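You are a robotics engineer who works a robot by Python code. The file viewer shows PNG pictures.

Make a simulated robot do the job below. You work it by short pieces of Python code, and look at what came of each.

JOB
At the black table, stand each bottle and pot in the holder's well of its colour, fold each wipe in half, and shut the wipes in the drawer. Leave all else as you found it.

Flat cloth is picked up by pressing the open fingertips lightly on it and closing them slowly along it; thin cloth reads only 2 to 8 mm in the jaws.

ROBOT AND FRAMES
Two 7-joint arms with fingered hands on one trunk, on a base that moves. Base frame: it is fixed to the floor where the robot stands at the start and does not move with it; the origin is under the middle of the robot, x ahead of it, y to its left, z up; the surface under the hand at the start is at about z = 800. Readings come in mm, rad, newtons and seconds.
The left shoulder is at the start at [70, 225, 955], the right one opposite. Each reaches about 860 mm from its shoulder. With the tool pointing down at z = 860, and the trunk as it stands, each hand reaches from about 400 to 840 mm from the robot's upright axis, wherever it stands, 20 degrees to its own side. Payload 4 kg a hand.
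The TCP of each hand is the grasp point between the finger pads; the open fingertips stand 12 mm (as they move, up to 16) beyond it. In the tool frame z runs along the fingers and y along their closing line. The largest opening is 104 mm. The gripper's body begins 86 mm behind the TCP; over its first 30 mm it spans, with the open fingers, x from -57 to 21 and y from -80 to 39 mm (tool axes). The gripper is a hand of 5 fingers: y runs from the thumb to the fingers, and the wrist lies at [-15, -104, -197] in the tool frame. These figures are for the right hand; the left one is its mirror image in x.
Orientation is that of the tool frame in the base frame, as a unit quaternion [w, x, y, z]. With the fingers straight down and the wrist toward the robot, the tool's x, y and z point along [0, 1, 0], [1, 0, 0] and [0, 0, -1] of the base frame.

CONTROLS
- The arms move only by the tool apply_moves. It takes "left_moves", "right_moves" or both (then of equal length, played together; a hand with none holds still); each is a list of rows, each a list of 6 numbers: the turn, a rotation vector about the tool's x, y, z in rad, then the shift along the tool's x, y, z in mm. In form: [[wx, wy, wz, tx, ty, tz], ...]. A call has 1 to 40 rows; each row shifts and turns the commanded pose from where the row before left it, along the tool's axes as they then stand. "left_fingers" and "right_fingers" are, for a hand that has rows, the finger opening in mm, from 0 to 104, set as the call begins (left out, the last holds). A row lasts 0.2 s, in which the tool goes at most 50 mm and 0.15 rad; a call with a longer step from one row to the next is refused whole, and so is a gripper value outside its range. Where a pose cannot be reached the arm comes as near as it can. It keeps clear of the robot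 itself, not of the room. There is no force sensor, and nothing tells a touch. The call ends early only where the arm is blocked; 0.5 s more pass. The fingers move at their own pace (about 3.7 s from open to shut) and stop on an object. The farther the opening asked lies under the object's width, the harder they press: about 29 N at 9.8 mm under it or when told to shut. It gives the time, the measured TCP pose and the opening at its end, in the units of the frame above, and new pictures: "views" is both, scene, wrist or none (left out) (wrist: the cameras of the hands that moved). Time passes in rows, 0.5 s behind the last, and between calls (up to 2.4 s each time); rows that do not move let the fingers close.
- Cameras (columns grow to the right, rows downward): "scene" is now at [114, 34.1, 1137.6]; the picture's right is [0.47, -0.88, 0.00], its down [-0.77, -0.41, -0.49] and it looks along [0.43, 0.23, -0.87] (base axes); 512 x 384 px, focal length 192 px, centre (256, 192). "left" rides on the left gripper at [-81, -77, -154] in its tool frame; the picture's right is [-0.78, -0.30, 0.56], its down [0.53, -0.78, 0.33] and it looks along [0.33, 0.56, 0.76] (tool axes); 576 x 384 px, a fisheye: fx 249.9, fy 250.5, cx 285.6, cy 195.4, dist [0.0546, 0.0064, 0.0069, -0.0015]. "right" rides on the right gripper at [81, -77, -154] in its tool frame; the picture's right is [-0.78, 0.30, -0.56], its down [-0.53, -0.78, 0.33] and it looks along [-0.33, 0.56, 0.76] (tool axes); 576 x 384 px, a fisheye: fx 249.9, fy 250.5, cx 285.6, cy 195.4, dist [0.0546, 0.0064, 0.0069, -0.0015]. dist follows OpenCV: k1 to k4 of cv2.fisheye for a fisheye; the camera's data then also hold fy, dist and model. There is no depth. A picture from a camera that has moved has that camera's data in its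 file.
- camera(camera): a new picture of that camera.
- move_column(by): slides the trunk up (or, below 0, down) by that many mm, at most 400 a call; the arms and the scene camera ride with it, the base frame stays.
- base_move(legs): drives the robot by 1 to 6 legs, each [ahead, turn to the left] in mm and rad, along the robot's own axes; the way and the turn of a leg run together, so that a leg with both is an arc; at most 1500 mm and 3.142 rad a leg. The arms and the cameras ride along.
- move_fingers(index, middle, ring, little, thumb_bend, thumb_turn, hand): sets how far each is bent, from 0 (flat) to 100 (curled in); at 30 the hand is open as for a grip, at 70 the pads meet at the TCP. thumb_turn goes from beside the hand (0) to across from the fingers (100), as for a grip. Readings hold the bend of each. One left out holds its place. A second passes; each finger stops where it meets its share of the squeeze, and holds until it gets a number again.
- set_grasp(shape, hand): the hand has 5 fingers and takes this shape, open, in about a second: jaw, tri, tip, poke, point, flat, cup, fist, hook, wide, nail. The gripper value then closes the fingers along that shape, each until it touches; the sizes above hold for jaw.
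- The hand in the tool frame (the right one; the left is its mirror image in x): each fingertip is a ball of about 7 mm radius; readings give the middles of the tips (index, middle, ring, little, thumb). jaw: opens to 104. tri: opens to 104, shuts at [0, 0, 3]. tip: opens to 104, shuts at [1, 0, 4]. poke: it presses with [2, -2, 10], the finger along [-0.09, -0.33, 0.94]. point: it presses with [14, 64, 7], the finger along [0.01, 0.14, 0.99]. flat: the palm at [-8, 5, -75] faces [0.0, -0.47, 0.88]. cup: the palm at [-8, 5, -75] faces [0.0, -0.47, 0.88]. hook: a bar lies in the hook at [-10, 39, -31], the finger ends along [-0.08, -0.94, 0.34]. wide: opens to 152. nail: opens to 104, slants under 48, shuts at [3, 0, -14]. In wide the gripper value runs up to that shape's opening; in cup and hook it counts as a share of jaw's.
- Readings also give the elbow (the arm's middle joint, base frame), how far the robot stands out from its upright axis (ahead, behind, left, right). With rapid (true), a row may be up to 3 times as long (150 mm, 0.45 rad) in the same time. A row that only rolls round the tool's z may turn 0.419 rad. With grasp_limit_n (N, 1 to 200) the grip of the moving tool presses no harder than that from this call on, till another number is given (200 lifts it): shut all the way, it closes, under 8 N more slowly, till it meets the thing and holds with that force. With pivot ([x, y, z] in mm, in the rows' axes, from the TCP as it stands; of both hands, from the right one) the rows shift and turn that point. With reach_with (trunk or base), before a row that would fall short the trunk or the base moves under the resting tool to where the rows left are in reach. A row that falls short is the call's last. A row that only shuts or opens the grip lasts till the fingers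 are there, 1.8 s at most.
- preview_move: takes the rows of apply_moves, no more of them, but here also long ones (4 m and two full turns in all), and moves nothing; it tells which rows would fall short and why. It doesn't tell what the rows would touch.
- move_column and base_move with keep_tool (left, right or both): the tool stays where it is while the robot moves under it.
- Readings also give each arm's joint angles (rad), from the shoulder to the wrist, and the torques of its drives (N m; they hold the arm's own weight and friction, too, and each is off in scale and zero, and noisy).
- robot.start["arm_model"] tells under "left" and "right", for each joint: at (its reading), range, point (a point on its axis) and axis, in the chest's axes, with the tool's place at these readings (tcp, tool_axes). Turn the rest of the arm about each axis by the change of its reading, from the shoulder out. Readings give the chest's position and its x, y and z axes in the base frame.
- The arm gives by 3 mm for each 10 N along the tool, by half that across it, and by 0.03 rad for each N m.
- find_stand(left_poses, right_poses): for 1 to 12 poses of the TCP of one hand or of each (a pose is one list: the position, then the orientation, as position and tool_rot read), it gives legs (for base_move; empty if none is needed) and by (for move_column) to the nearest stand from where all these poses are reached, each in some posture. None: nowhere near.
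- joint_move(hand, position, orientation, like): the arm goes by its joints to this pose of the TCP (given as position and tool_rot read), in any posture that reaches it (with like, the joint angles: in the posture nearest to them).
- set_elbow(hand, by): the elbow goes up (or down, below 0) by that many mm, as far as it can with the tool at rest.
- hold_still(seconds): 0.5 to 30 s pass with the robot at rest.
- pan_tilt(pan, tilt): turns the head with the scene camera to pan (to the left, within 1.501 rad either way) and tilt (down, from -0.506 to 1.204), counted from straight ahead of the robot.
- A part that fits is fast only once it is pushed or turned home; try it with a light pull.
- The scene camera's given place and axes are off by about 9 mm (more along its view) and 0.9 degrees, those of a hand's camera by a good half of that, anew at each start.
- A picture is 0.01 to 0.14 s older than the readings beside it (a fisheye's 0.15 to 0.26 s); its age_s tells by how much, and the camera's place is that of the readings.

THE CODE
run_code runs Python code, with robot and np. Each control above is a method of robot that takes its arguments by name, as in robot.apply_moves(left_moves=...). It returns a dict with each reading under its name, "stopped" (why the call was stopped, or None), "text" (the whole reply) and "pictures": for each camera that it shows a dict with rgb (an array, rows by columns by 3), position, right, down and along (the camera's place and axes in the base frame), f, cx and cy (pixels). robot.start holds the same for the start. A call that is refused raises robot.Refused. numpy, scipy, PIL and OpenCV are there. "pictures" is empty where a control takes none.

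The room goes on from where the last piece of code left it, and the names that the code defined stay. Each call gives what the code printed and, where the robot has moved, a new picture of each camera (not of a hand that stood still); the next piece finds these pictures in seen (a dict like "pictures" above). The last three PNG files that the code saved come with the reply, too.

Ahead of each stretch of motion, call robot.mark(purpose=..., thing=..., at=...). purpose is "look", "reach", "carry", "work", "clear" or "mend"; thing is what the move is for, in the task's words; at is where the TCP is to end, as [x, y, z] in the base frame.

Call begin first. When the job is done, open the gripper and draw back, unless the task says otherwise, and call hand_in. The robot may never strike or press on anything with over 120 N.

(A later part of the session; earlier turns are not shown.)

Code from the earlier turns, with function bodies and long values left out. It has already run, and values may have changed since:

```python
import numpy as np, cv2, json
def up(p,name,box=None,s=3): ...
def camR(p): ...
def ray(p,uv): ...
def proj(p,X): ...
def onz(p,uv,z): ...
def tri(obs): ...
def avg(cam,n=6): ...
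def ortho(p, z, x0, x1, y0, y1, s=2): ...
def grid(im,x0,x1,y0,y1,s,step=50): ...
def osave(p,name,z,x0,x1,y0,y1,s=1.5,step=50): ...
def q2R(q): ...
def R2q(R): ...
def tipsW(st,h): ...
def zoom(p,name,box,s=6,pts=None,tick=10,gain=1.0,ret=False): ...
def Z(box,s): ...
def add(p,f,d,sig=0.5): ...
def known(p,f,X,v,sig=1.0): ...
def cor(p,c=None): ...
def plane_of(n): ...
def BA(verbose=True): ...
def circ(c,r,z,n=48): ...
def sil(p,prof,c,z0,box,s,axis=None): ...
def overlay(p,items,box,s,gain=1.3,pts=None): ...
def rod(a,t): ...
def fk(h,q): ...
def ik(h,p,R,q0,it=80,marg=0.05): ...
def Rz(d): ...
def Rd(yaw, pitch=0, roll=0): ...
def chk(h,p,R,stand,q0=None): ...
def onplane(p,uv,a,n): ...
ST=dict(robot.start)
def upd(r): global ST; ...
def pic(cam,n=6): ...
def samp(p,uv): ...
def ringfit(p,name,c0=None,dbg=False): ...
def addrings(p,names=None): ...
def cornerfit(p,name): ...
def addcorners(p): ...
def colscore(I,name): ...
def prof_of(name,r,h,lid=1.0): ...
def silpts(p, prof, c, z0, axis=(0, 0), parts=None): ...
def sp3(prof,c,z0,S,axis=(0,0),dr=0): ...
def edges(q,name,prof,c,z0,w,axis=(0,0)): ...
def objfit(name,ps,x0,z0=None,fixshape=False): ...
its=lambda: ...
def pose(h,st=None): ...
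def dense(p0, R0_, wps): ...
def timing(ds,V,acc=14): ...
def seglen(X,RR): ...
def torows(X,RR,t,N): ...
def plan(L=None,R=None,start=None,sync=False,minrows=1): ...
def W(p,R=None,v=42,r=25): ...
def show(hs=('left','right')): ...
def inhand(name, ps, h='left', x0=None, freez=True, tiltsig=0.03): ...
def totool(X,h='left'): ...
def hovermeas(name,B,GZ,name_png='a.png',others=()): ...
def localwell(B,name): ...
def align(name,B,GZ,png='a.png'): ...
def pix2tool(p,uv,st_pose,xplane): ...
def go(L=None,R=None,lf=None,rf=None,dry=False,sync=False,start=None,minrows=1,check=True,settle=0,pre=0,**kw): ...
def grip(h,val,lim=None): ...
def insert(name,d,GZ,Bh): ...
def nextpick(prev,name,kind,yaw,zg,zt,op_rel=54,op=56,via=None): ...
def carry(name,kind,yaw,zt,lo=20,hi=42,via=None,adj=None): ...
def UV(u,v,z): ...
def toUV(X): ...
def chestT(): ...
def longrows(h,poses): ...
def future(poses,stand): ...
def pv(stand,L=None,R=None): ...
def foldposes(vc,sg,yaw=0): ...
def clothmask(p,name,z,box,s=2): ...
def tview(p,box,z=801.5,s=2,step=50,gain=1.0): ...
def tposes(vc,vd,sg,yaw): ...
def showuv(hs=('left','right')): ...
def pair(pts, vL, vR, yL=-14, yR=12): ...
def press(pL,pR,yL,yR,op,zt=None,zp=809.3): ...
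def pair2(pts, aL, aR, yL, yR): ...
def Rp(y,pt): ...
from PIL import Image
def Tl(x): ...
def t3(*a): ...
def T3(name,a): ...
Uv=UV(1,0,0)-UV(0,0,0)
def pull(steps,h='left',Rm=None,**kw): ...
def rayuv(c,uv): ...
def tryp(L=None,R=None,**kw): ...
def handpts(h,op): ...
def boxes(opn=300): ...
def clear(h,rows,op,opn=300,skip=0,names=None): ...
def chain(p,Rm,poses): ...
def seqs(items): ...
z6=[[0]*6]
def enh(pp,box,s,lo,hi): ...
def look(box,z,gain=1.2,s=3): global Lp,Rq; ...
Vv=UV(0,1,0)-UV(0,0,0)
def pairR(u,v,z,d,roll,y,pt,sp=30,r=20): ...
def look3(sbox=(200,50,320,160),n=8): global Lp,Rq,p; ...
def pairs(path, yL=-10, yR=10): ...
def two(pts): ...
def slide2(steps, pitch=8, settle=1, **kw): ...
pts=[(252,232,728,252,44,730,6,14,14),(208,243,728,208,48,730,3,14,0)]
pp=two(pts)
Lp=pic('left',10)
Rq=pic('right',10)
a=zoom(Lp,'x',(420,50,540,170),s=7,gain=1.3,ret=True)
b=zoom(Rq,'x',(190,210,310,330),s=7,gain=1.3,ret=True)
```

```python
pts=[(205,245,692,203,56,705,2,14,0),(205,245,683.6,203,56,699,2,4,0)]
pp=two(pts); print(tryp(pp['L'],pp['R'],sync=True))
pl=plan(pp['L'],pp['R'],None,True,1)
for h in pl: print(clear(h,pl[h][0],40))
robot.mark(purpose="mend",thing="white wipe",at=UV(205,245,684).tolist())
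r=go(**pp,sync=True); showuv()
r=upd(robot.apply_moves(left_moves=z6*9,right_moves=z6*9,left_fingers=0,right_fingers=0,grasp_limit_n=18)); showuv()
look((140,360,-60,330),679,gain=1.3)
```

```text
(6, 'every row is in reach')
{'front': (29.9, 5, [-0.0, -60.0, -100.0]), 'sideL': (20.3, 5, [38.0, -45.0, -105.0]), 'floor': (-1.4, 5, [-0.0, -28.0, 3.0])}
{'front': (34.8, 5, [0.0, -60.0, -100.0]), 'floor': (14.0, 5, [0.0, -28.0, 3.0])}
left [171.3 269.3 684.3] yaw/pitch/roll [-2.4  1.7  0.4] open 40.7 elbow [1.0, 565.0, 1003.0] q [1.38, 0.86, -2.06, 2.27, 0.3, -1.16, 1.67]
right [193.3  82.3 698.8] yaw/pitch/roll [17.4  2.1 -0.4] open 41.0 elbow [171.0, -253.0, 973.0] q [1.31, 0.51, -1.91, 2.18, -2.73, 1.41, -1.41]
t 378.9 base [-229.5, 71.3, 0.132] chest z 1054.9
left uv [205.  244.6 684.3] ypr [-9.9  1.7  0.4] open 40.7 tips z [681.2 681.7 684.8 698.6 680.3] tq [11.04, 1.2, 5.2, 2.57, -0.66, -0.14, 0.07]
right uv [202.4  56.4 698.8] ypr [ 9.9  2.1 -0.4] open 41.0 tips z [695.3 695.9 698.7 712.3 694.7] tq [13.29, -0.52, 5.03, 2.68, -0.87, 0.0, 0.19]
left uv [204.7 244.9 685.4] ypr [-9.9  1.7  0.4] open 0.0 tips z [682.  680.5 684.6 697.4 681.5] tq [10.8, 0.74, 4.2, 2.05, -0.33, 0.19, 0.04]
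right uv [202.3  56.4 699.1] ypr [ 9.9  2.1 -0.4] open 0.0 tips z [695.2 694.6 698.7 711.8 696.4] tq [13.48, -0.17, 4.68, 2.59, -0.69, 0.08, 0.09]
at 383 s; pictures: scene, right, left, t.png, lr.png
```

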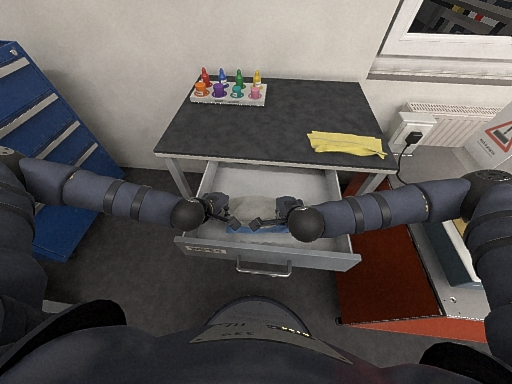

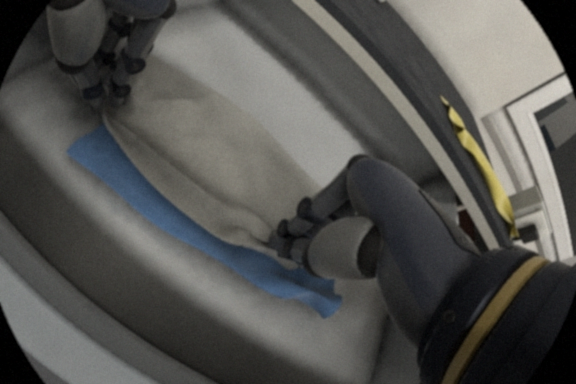

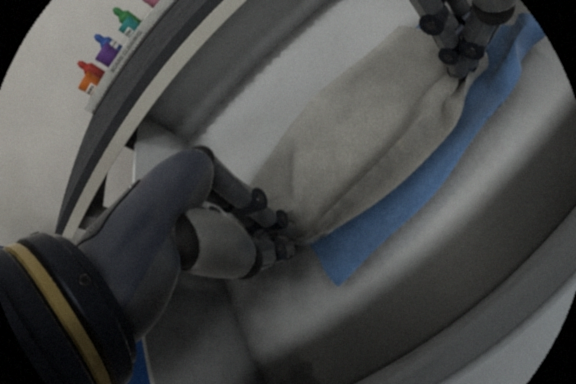

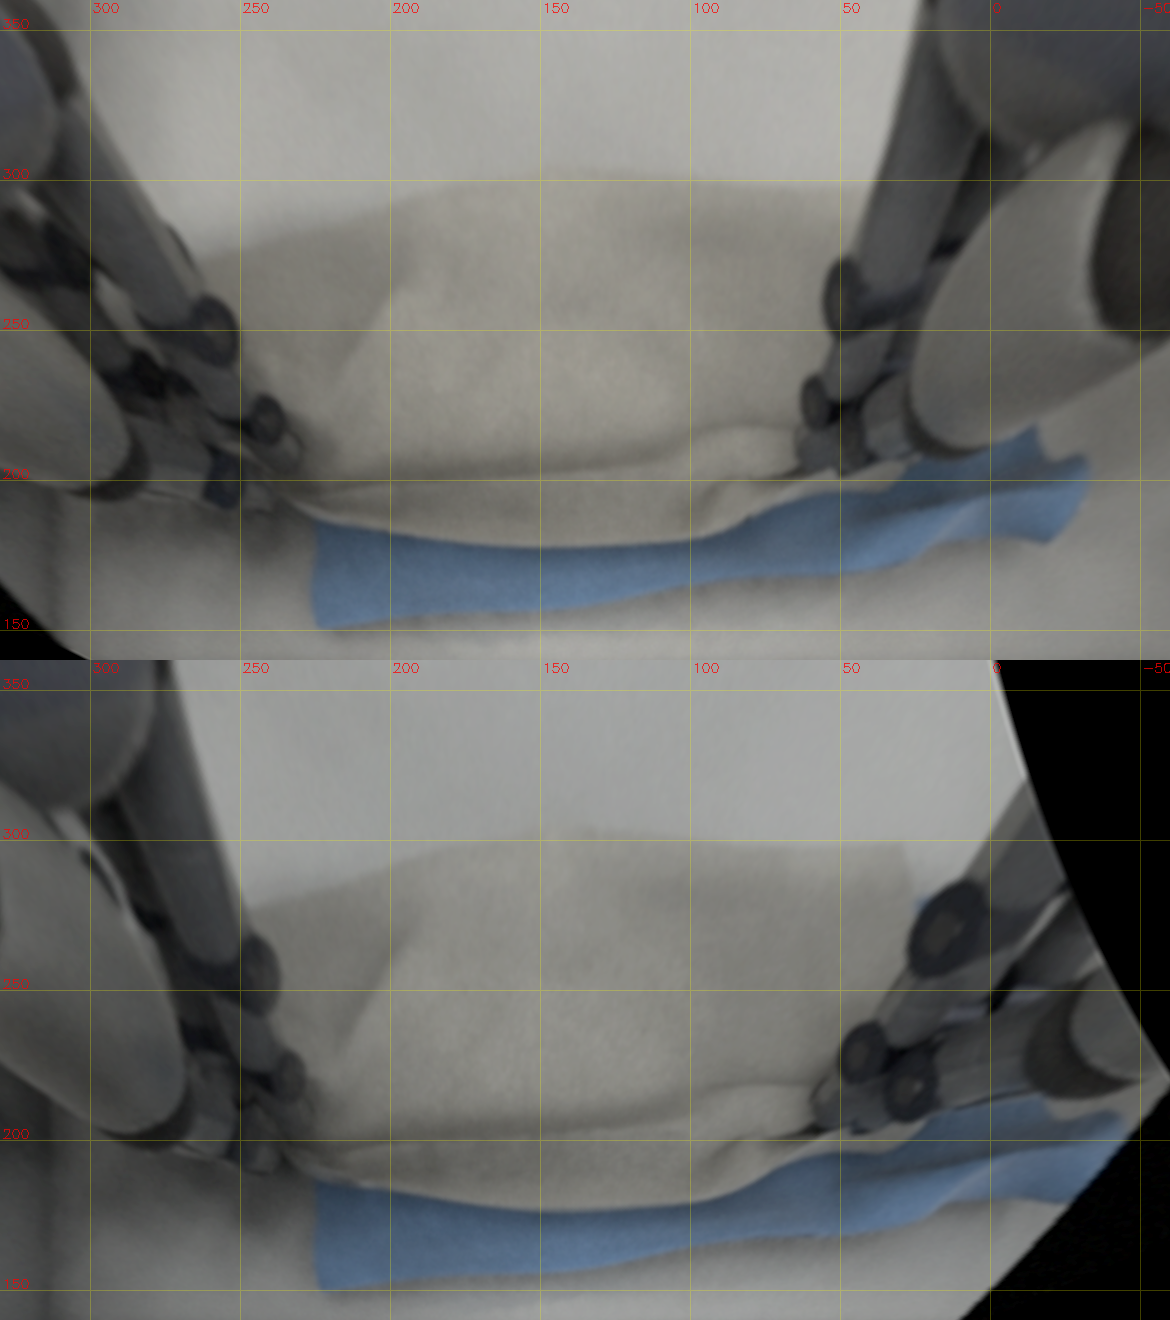

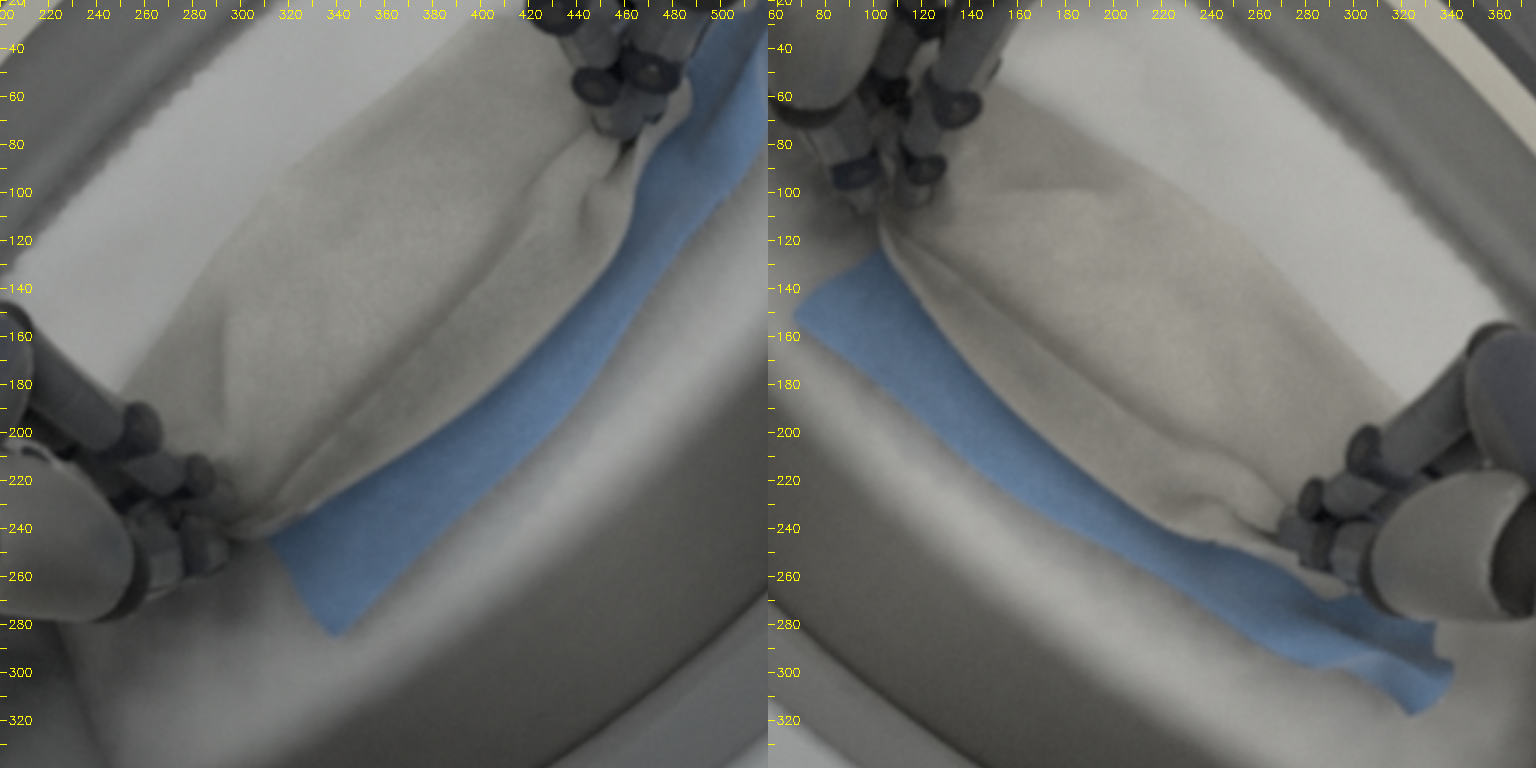

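```python
print(ST['right_fingertips'],ST['left_fingertips'])
pts=[(208,245,724,206,56,728,2,8,0)]
pp=two(pts)
r=go(**pp,sync=True,settle=2); showuv()
look3((200,170,320,250))
```

```text
[[8.4, 0.6, 3.9], [-12.0, 1.2, 4.6], [-28.0, -0.1, 0.6], [-43.4, 1.5, -12.3], [-1.4, -0.9, 2.7]] [[-9.8, 2.6, 3.4], [10.6, 3.7, 5.1], [26.8, -0.3, 1.0], [42.8, 1.2, -11.6], [0.0, -8.4, 3.7]]
left [174.4 270.5 722.1] yaw/pitch/roll [-2.4  1.6  0.4] open 0.0 elbow [-3.0, 571.0, 1025.0] q [1.48, 0.89, -2.03, 2.33, 0.42, -1.19, 1.62]
right [197.2  82.1 727.5] yaw/pitch/roll [17.4  1.6 -0.4] open 0.0 elbow [174.0, -257.0, 991.0] q [1.37, 0.52, -1.87, 2.22, -2.63, 1.43, -1.44]
t 385.2 base [-229.5, 71.3, 0.132] chest z 1054.7
left uv [208.2 245.4 722.1] ypr [-9.9  1.6  0.4] open 0.0 tips z [718.2 717.5 721.3 734.  717.7] tq [11.29, -0.21, 5.97, 1.63, -0.84, -0.03, 0.05]
right uv [206.2  55.7 727.5] ypr [ 9.9  1.6 -0.4] open 0.0 tips z [723.1 723.5 727.8 740.8 725.9] tq [13.43, -0.38, 5.35, 2.42, -0.78, 0.01, 0.15]
at 387 s; pictures: scene, right, left, lr.png, s.png
```

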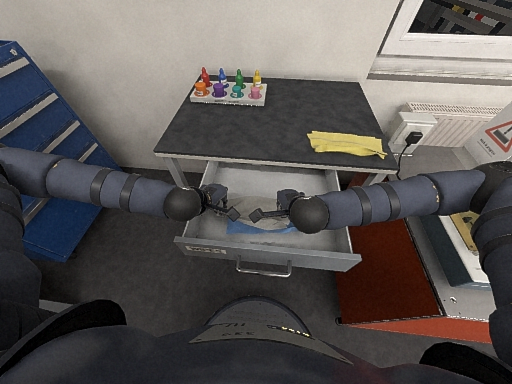

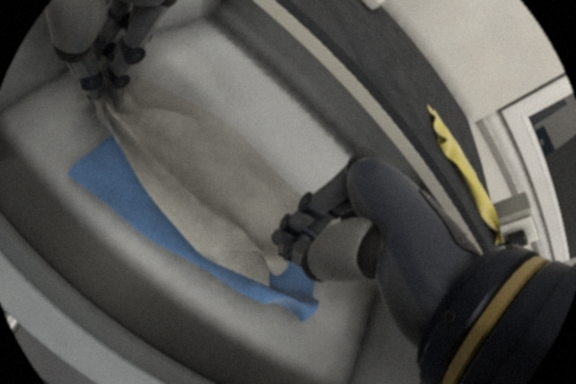

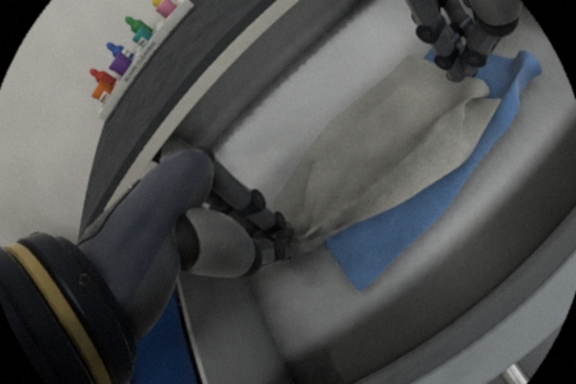

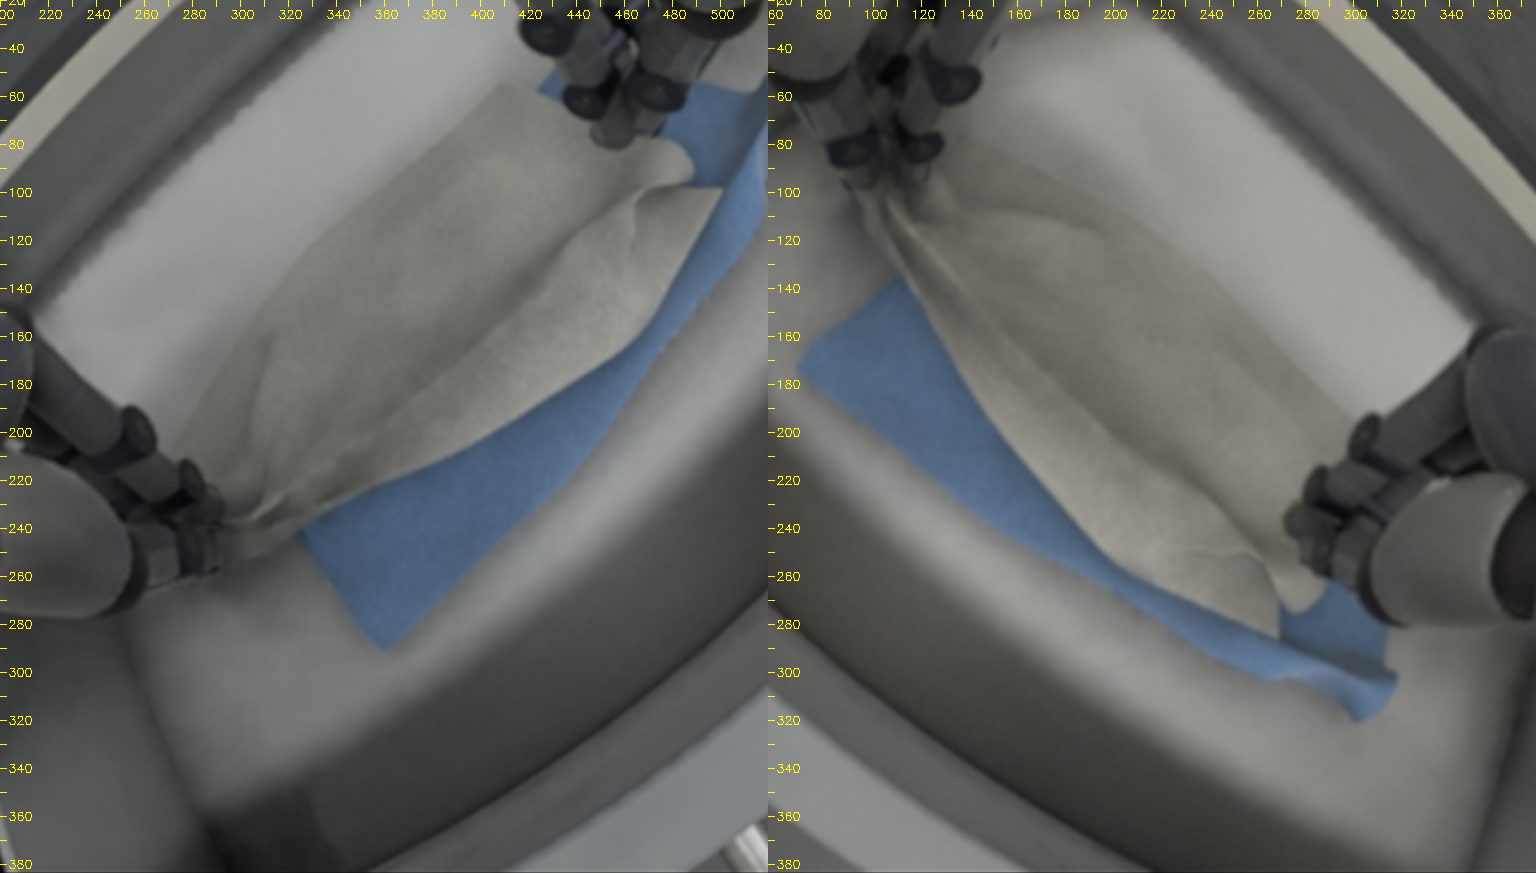

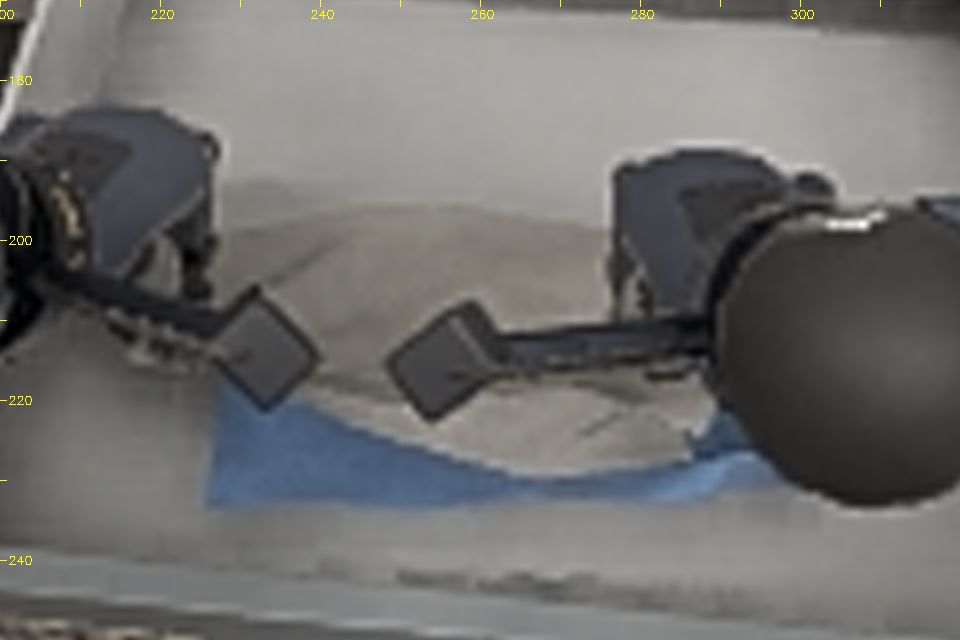

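```python
look((140,330,-60,200),684,gain=1.3,s=4)
Lp=pic('left',10); Rq=pic('right',10)
a=zoom(Lp,'x',(420,60,540,180),s=7,gain=1.3,ret=True); b=zoom(Rq,'x',(190,210,310,330),s=7,gain=1.3,ret=True)
Image.fromarray(np.hstack([a,b]).astype(np.uint8)).save('e4.png')
T3('tip',[(cor(Lp),(500,99)),(cor(Rq),(269,286))])
T3('kink',[(cor(Lp),(466,161)),(cor(Rq),(202,256))])
T3('apex',[(cor(Lp),(468,100)),(cor(Rq),(258,251))])
T3('curl',[(cor(Lp),(487,90)),(cor(Rq),(279,275))])
```

```text
tip [188.5  31.  681. ] [[0.1, 0.1], [0.1, -0.1]]
kink [173.   96.7 681.2] [[-0.3, -0.2], [-0.2, 0.3]]
apex [197.6  65.4 705.1] [[-0.4, -0.4], [-0.3, 0.4]]
curl [207.9  22.2 670.9] [[0.1, 0.1], [0.1, -0.1]]
at 393 s; pictures: t.png, lr.png, e4.png
```

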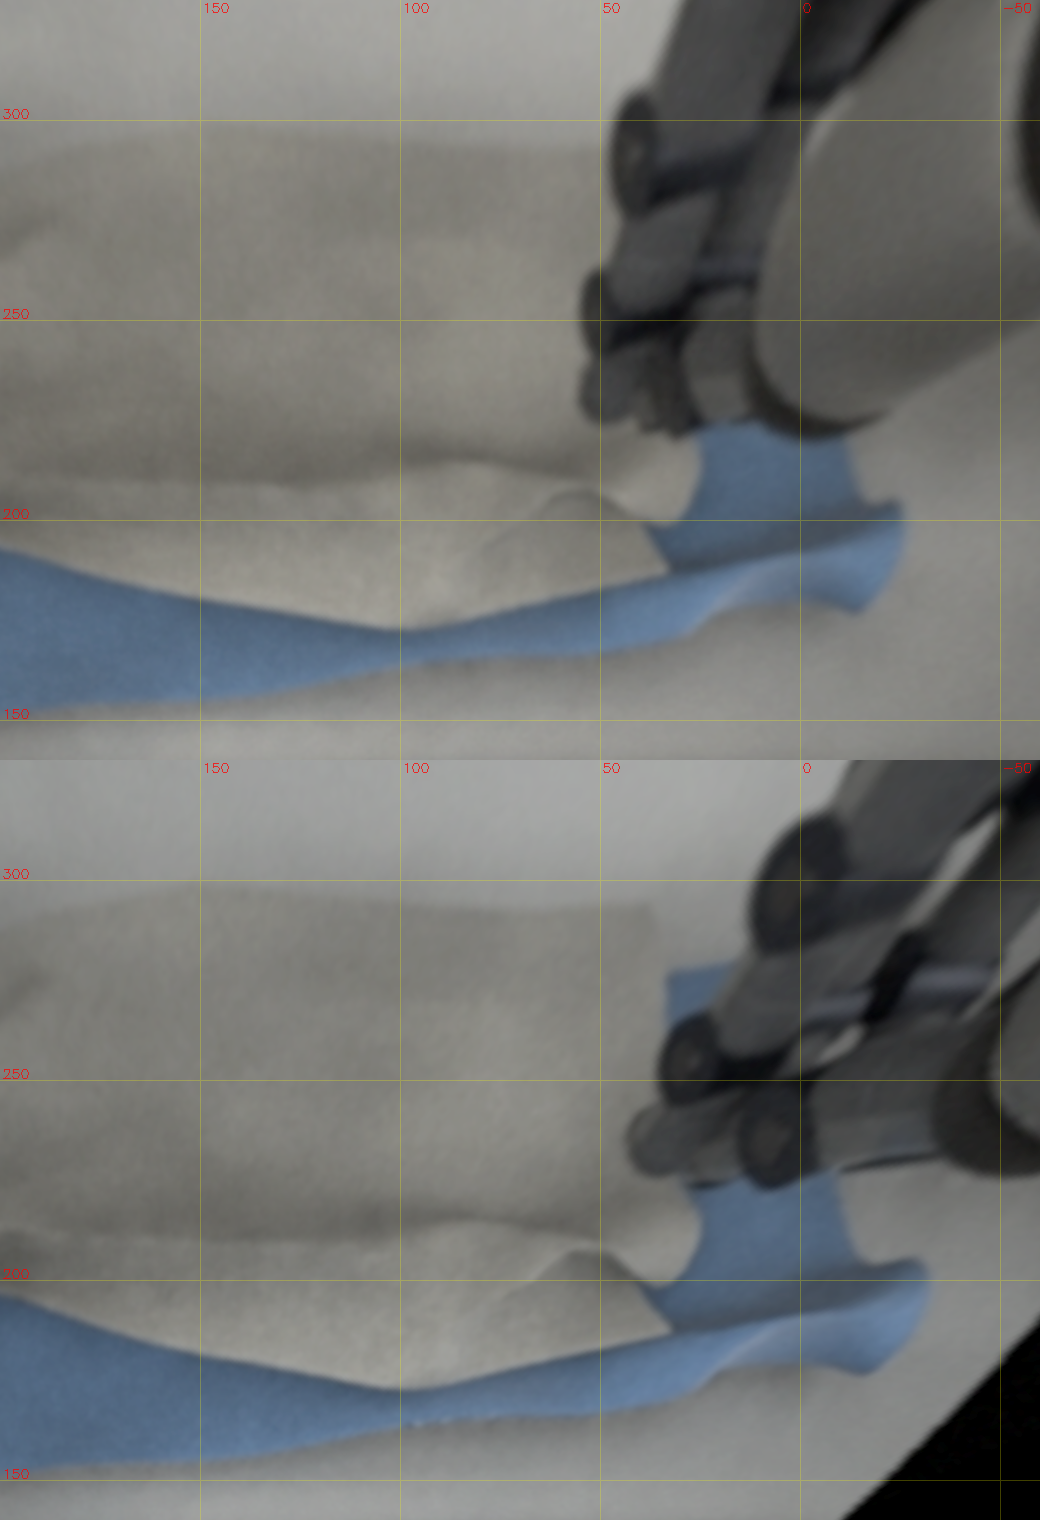

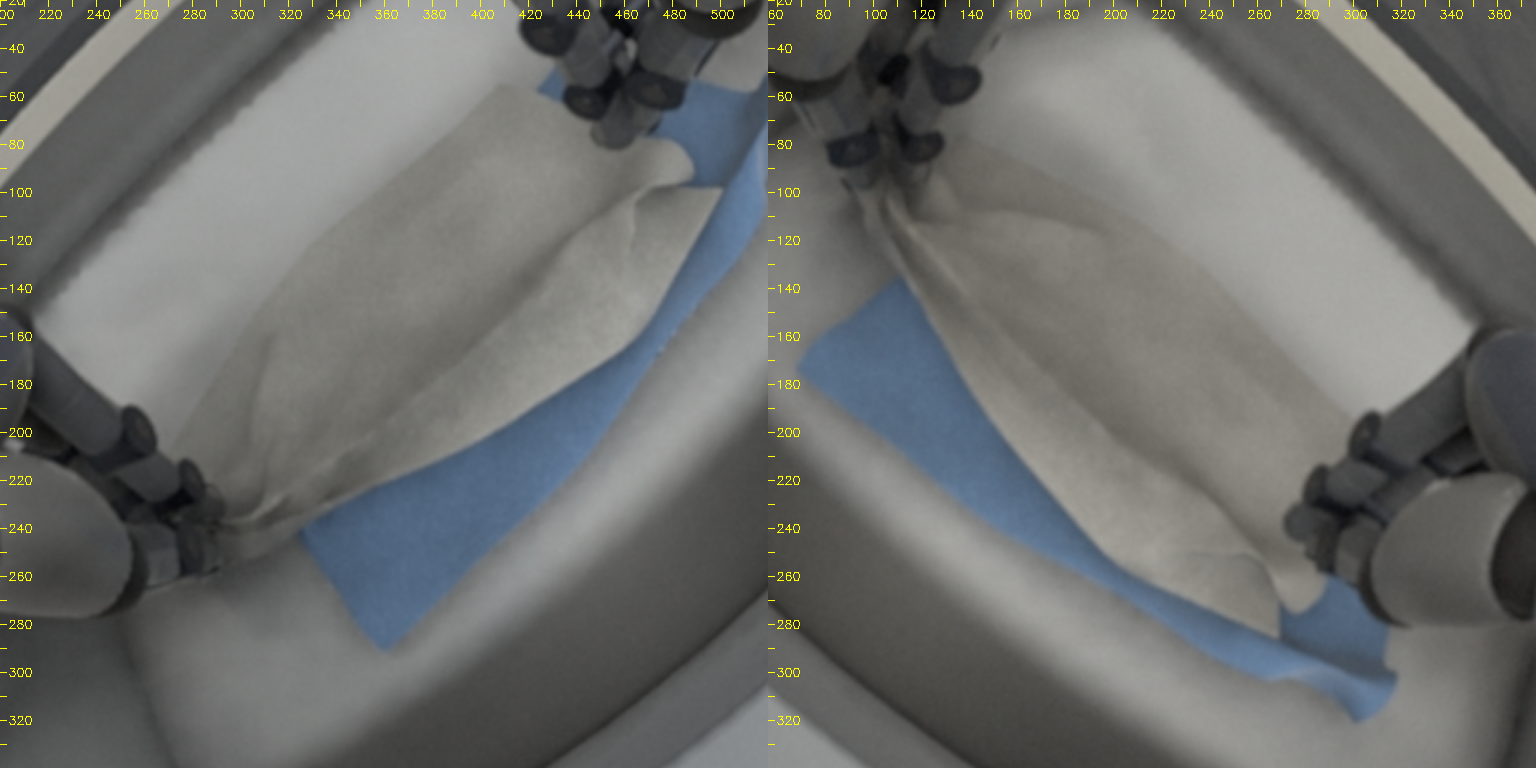

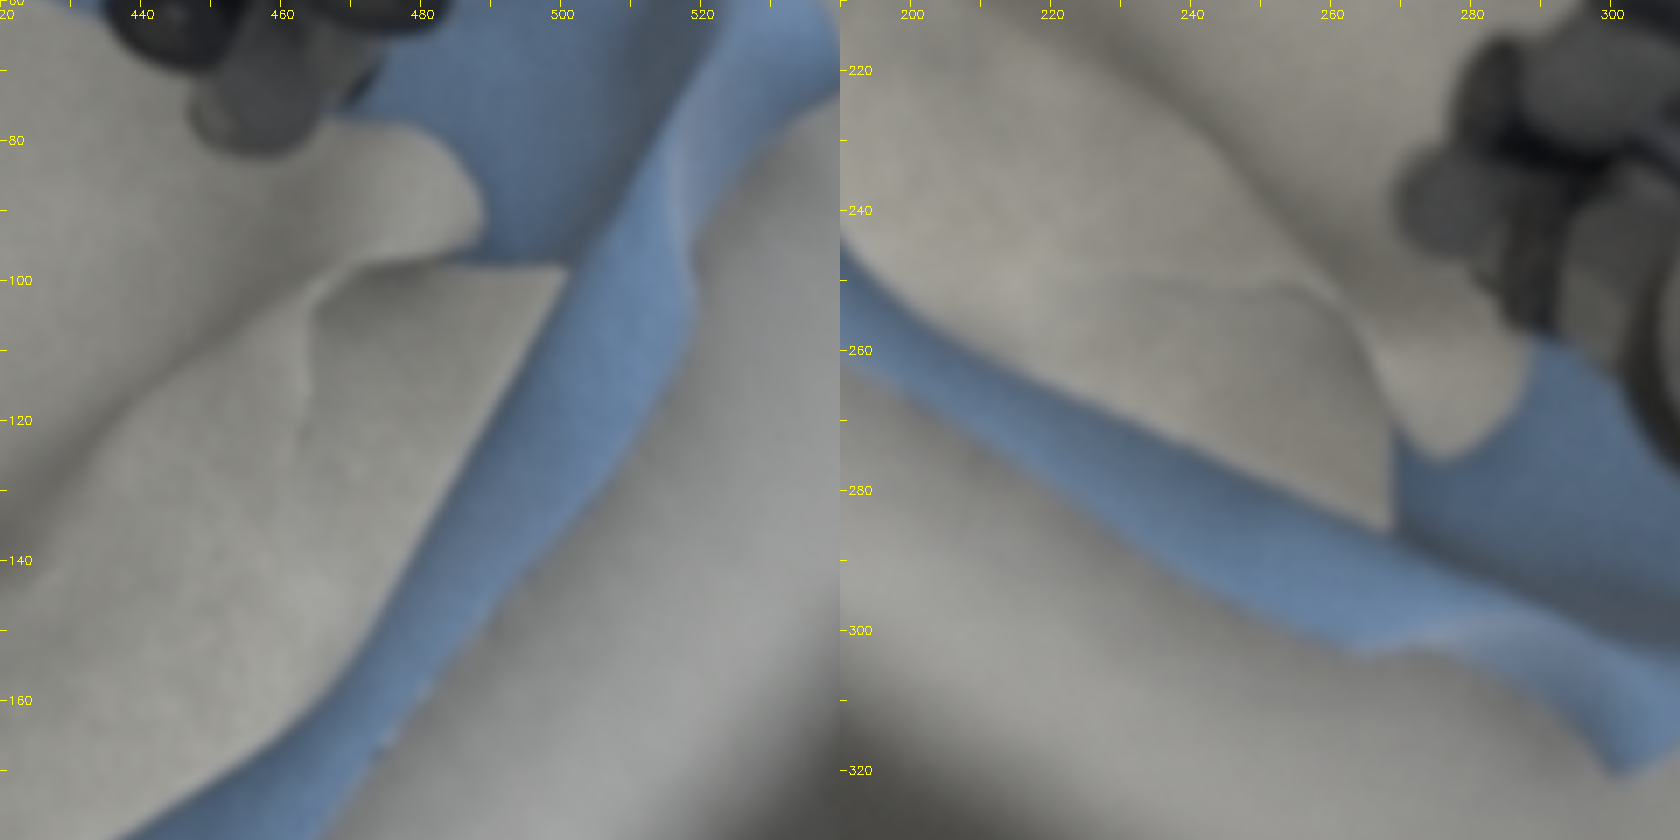

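```python
pts=[(212,250,712,209,62,712,3,6,5),(214,250,702,209,62,689.0,3,5,0)]
pp=two(pts); print(tryp(pp['L'],pp['R'],sync=True))
robot.mark(purpose="mend",thing="white wipe",at=UV(209,62,689).tolist())
r=go(**pp,sync=True,pre=4,rf=32,settle=1); showuv()
print([toUV(x).round(1).tolist() for x in tipsW(ST,'right')])
look((140,330,-60,200),684,gain=1.3,s=4)
```

```text
(8, 'every row is in reach')
left [179.3 275.8 702. ] yaw/pitch/roll [-2.5  3.3  0.5] open 0.0 elbow [-7.0, 572.0, 1011.9] q [1.42, 0.9, -2.04, 2.29, 0.32, -1.15, 1.64]
right [199.9  88.4 689.6] yaw/pitch/roll [17.4  3.2 -0.2] open 30.1 elbow [171.0, -248.0, 967.0] q [1.3, 0.49, -1.92, 2.15, -2.76, 1.39, -1.4]
t 398.8 base [-229.5, 71.3, 0.132] chest z 1054.7
left uv [213.8 250.  702. ] ypr [-10.    3.3   0.5] open 0.0 tips z [698.2 697.5 701.2 714.  697.3] tq [11.4, 0.3, 5.93, 1.93, -0.91, -0.07, 0.04]
right uv [209.7  61.6 689.6] ypr [ 9.9  3.2 -0.2] open 30.1 tips z [687.2 687.  691.2 702.8 685.2] tq [13.39, 0.31, 4.86, 3.02, -0.75, 0.11, 0.14]
[[232.1, 70.7, 687.2], [234.9, 54.9, 687.0], [237.3, 37.6, 691.2], [241.9, 24.8, 702.8], [185.6, 57.3, 685.2]]
at 399 s; pictures: scene, right, left, t.png, lr.png
```

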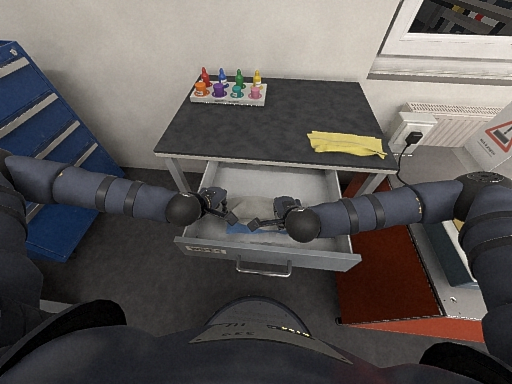

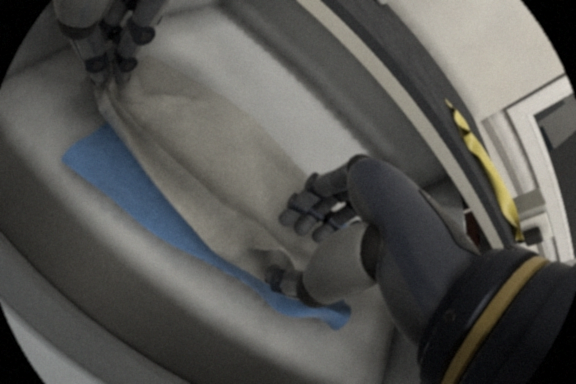

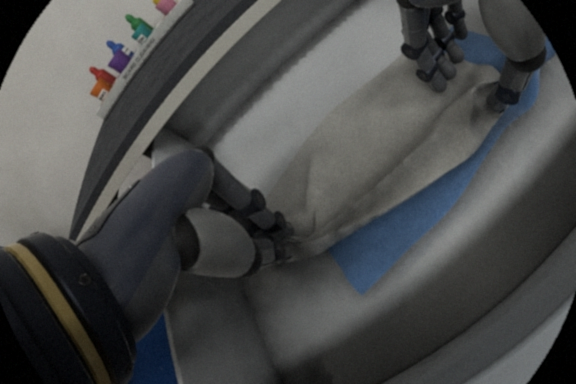

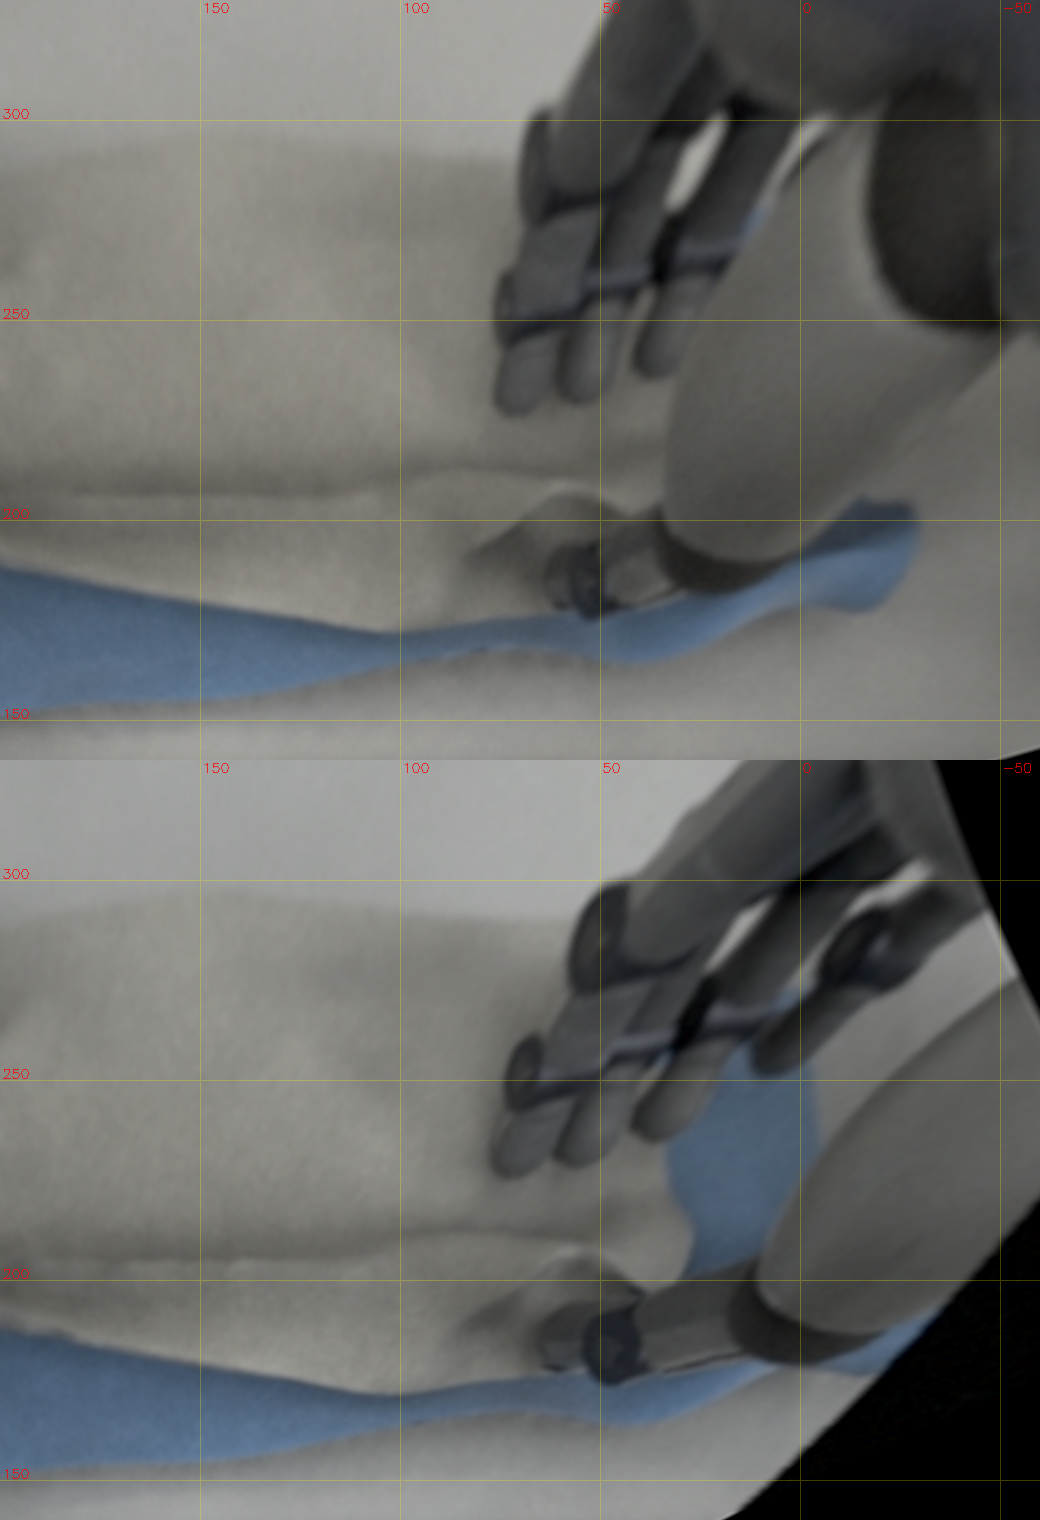

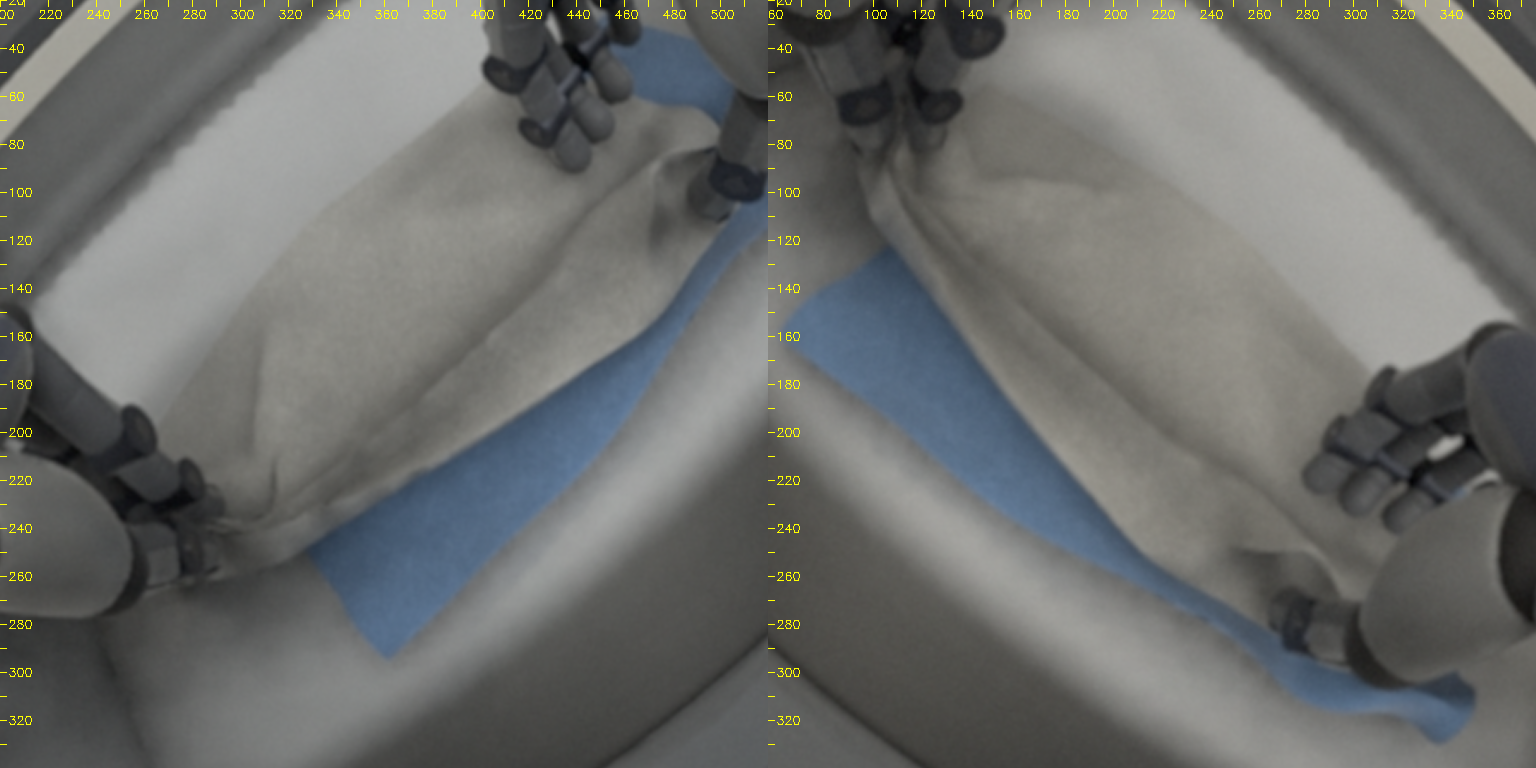

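```python
r=upd(robot.apply_moves(right_moves=z6*8,right_fingers=0,grasp_limit_n=18)); print(ST['right_fingertips'])
pts=[(220,250,728,218,62,726,2,7,0)]
r=go(**two(pts),sync=True,settle=1); showuv(); print(ST['right_fingertips'],ST['left_fingertips'])
look3((200,170,320,250),n=4)
```

```text
[[6.8, 3.3, 4.1], [-11.2, 2.7, 5.6], [-28.1, -0.3, 0.8], [-40.8, 1.8, -11.9], [1.0, -9.8, 4.0]]
left [186.  276.3 728.1] yaw/pitch/roll [-2.5  2.3  0.2] open 0.0 elbow [-7.0, 574.0, 1032.0] q [1.5, 0.91, -2.03, 2.31, 0.44, -1.15, 1.59]
right [208.2  90.4 725.4] yaw/pitch/roll [17.5  1.9 -0.6] open 0.0 elbow [176.0, -249.0, 991.0] q [1.37, 0.5, -1.86, 2.17, -2.63, 1.41, -1.45]
t 402.9 base [-229.5, 71.3, 0.132] chest z 1055.4
left uv [220.5 249.7 728.1] ypr [-10.    2.3   0.2] open 0.0 tips z [723.7 723.5 727.2 739.9 723.6] tq [12.63, 0.5, 6.41, 1.94, -0.73, -0.07, 0.04]
right uv [218.2  62.5 725.4] ypr [10.   1.9 -0.6] open 0.0 tips z [721.3 720.5 724.9 737.8 721.1] tq [14.52, -0.6, 5.51, 2.22, -0.71, 0.13, 0.2]
[[6.8, 3.3, 4.1], [-10.8, 3.5, 5.1], [-28.1, -0.3, 0.8], [-40.8, 1.8, -11.9], [1.0, -9.8, 4.0]] [[-6.5, 3.7, 4.5], [12.4, 3.3, 4.8], [26.8, -0.3, 1.0], [42.8, 1.2, -11.6], [0.7, -8.2, 4.2]]
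at 403 s; pictures: scene, right, left, lr.png, s.png
```

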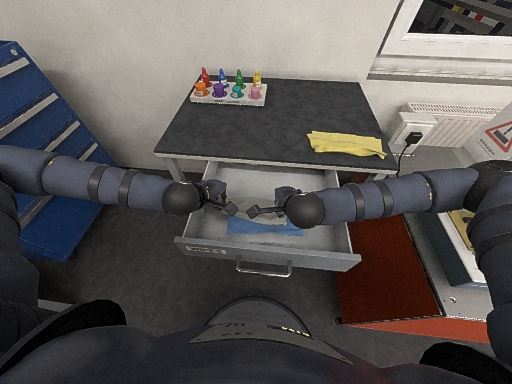

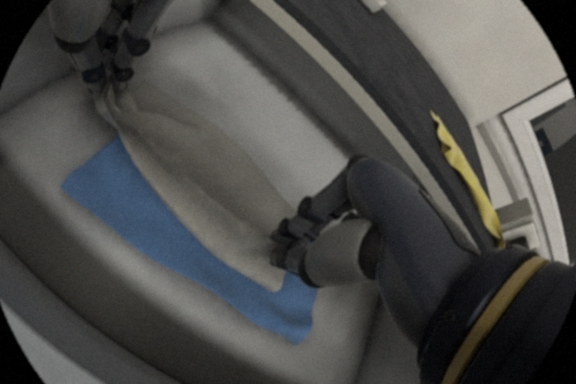

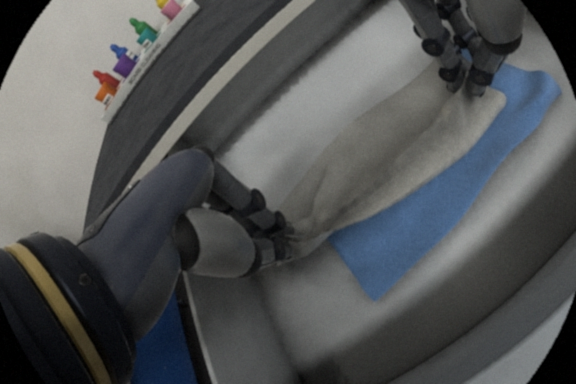

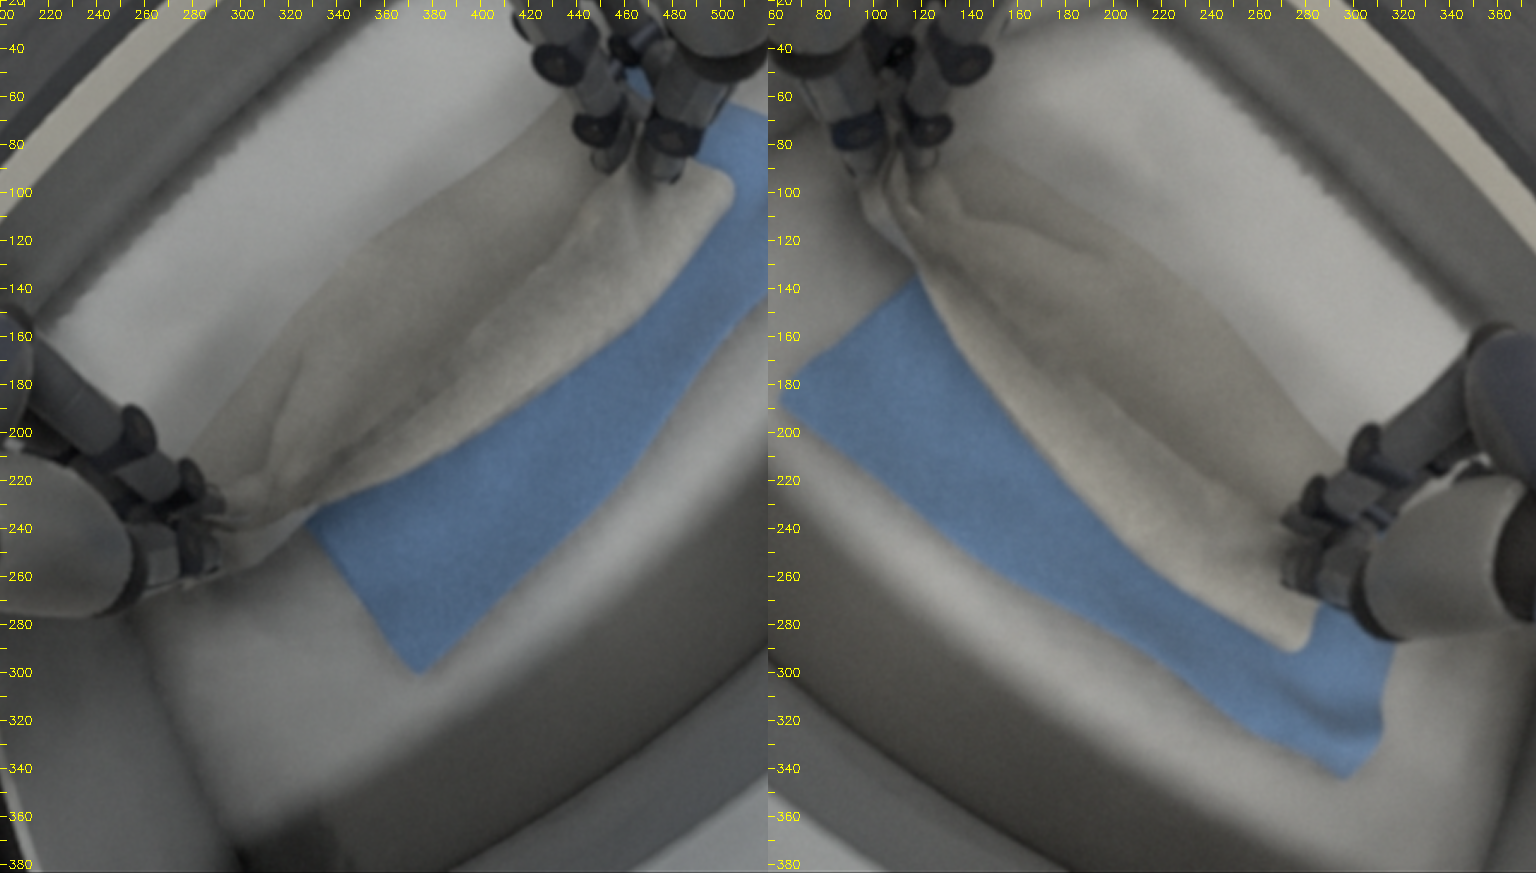

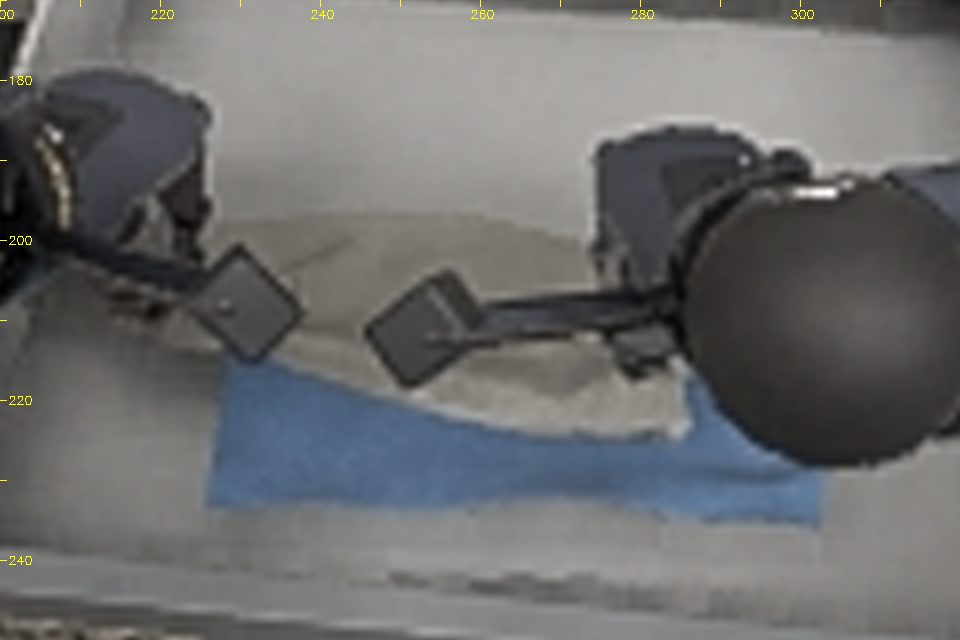

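```python
path=[(245,250,243,62,795,3,16,30),(325,248,323,60,856,3,20,35),(420,246,418,58,852,1,20,30),(490,246,488,58,832,-1,17,20),(540,246,538,58,819,-2,11,0)]
pp=pairs(path); print(tryp(pp['L'],pp['R'],sync=True))
pl=plan(pp['L'],pp['R'],None,True,1)
for h in pl: print(clear(h,pl[h][0],0))
```

```text
(24, 'every row is in reach')
{'sideL': (26.0, 0, [43.0, 35.0, -14.0]), 'table': (6.6, 23, [28.0, 8.0, 4.0])}
{'table': (6.6, 23, [-28.0, 8.0, 4.0])}
at 403 s; pictures: scene
```

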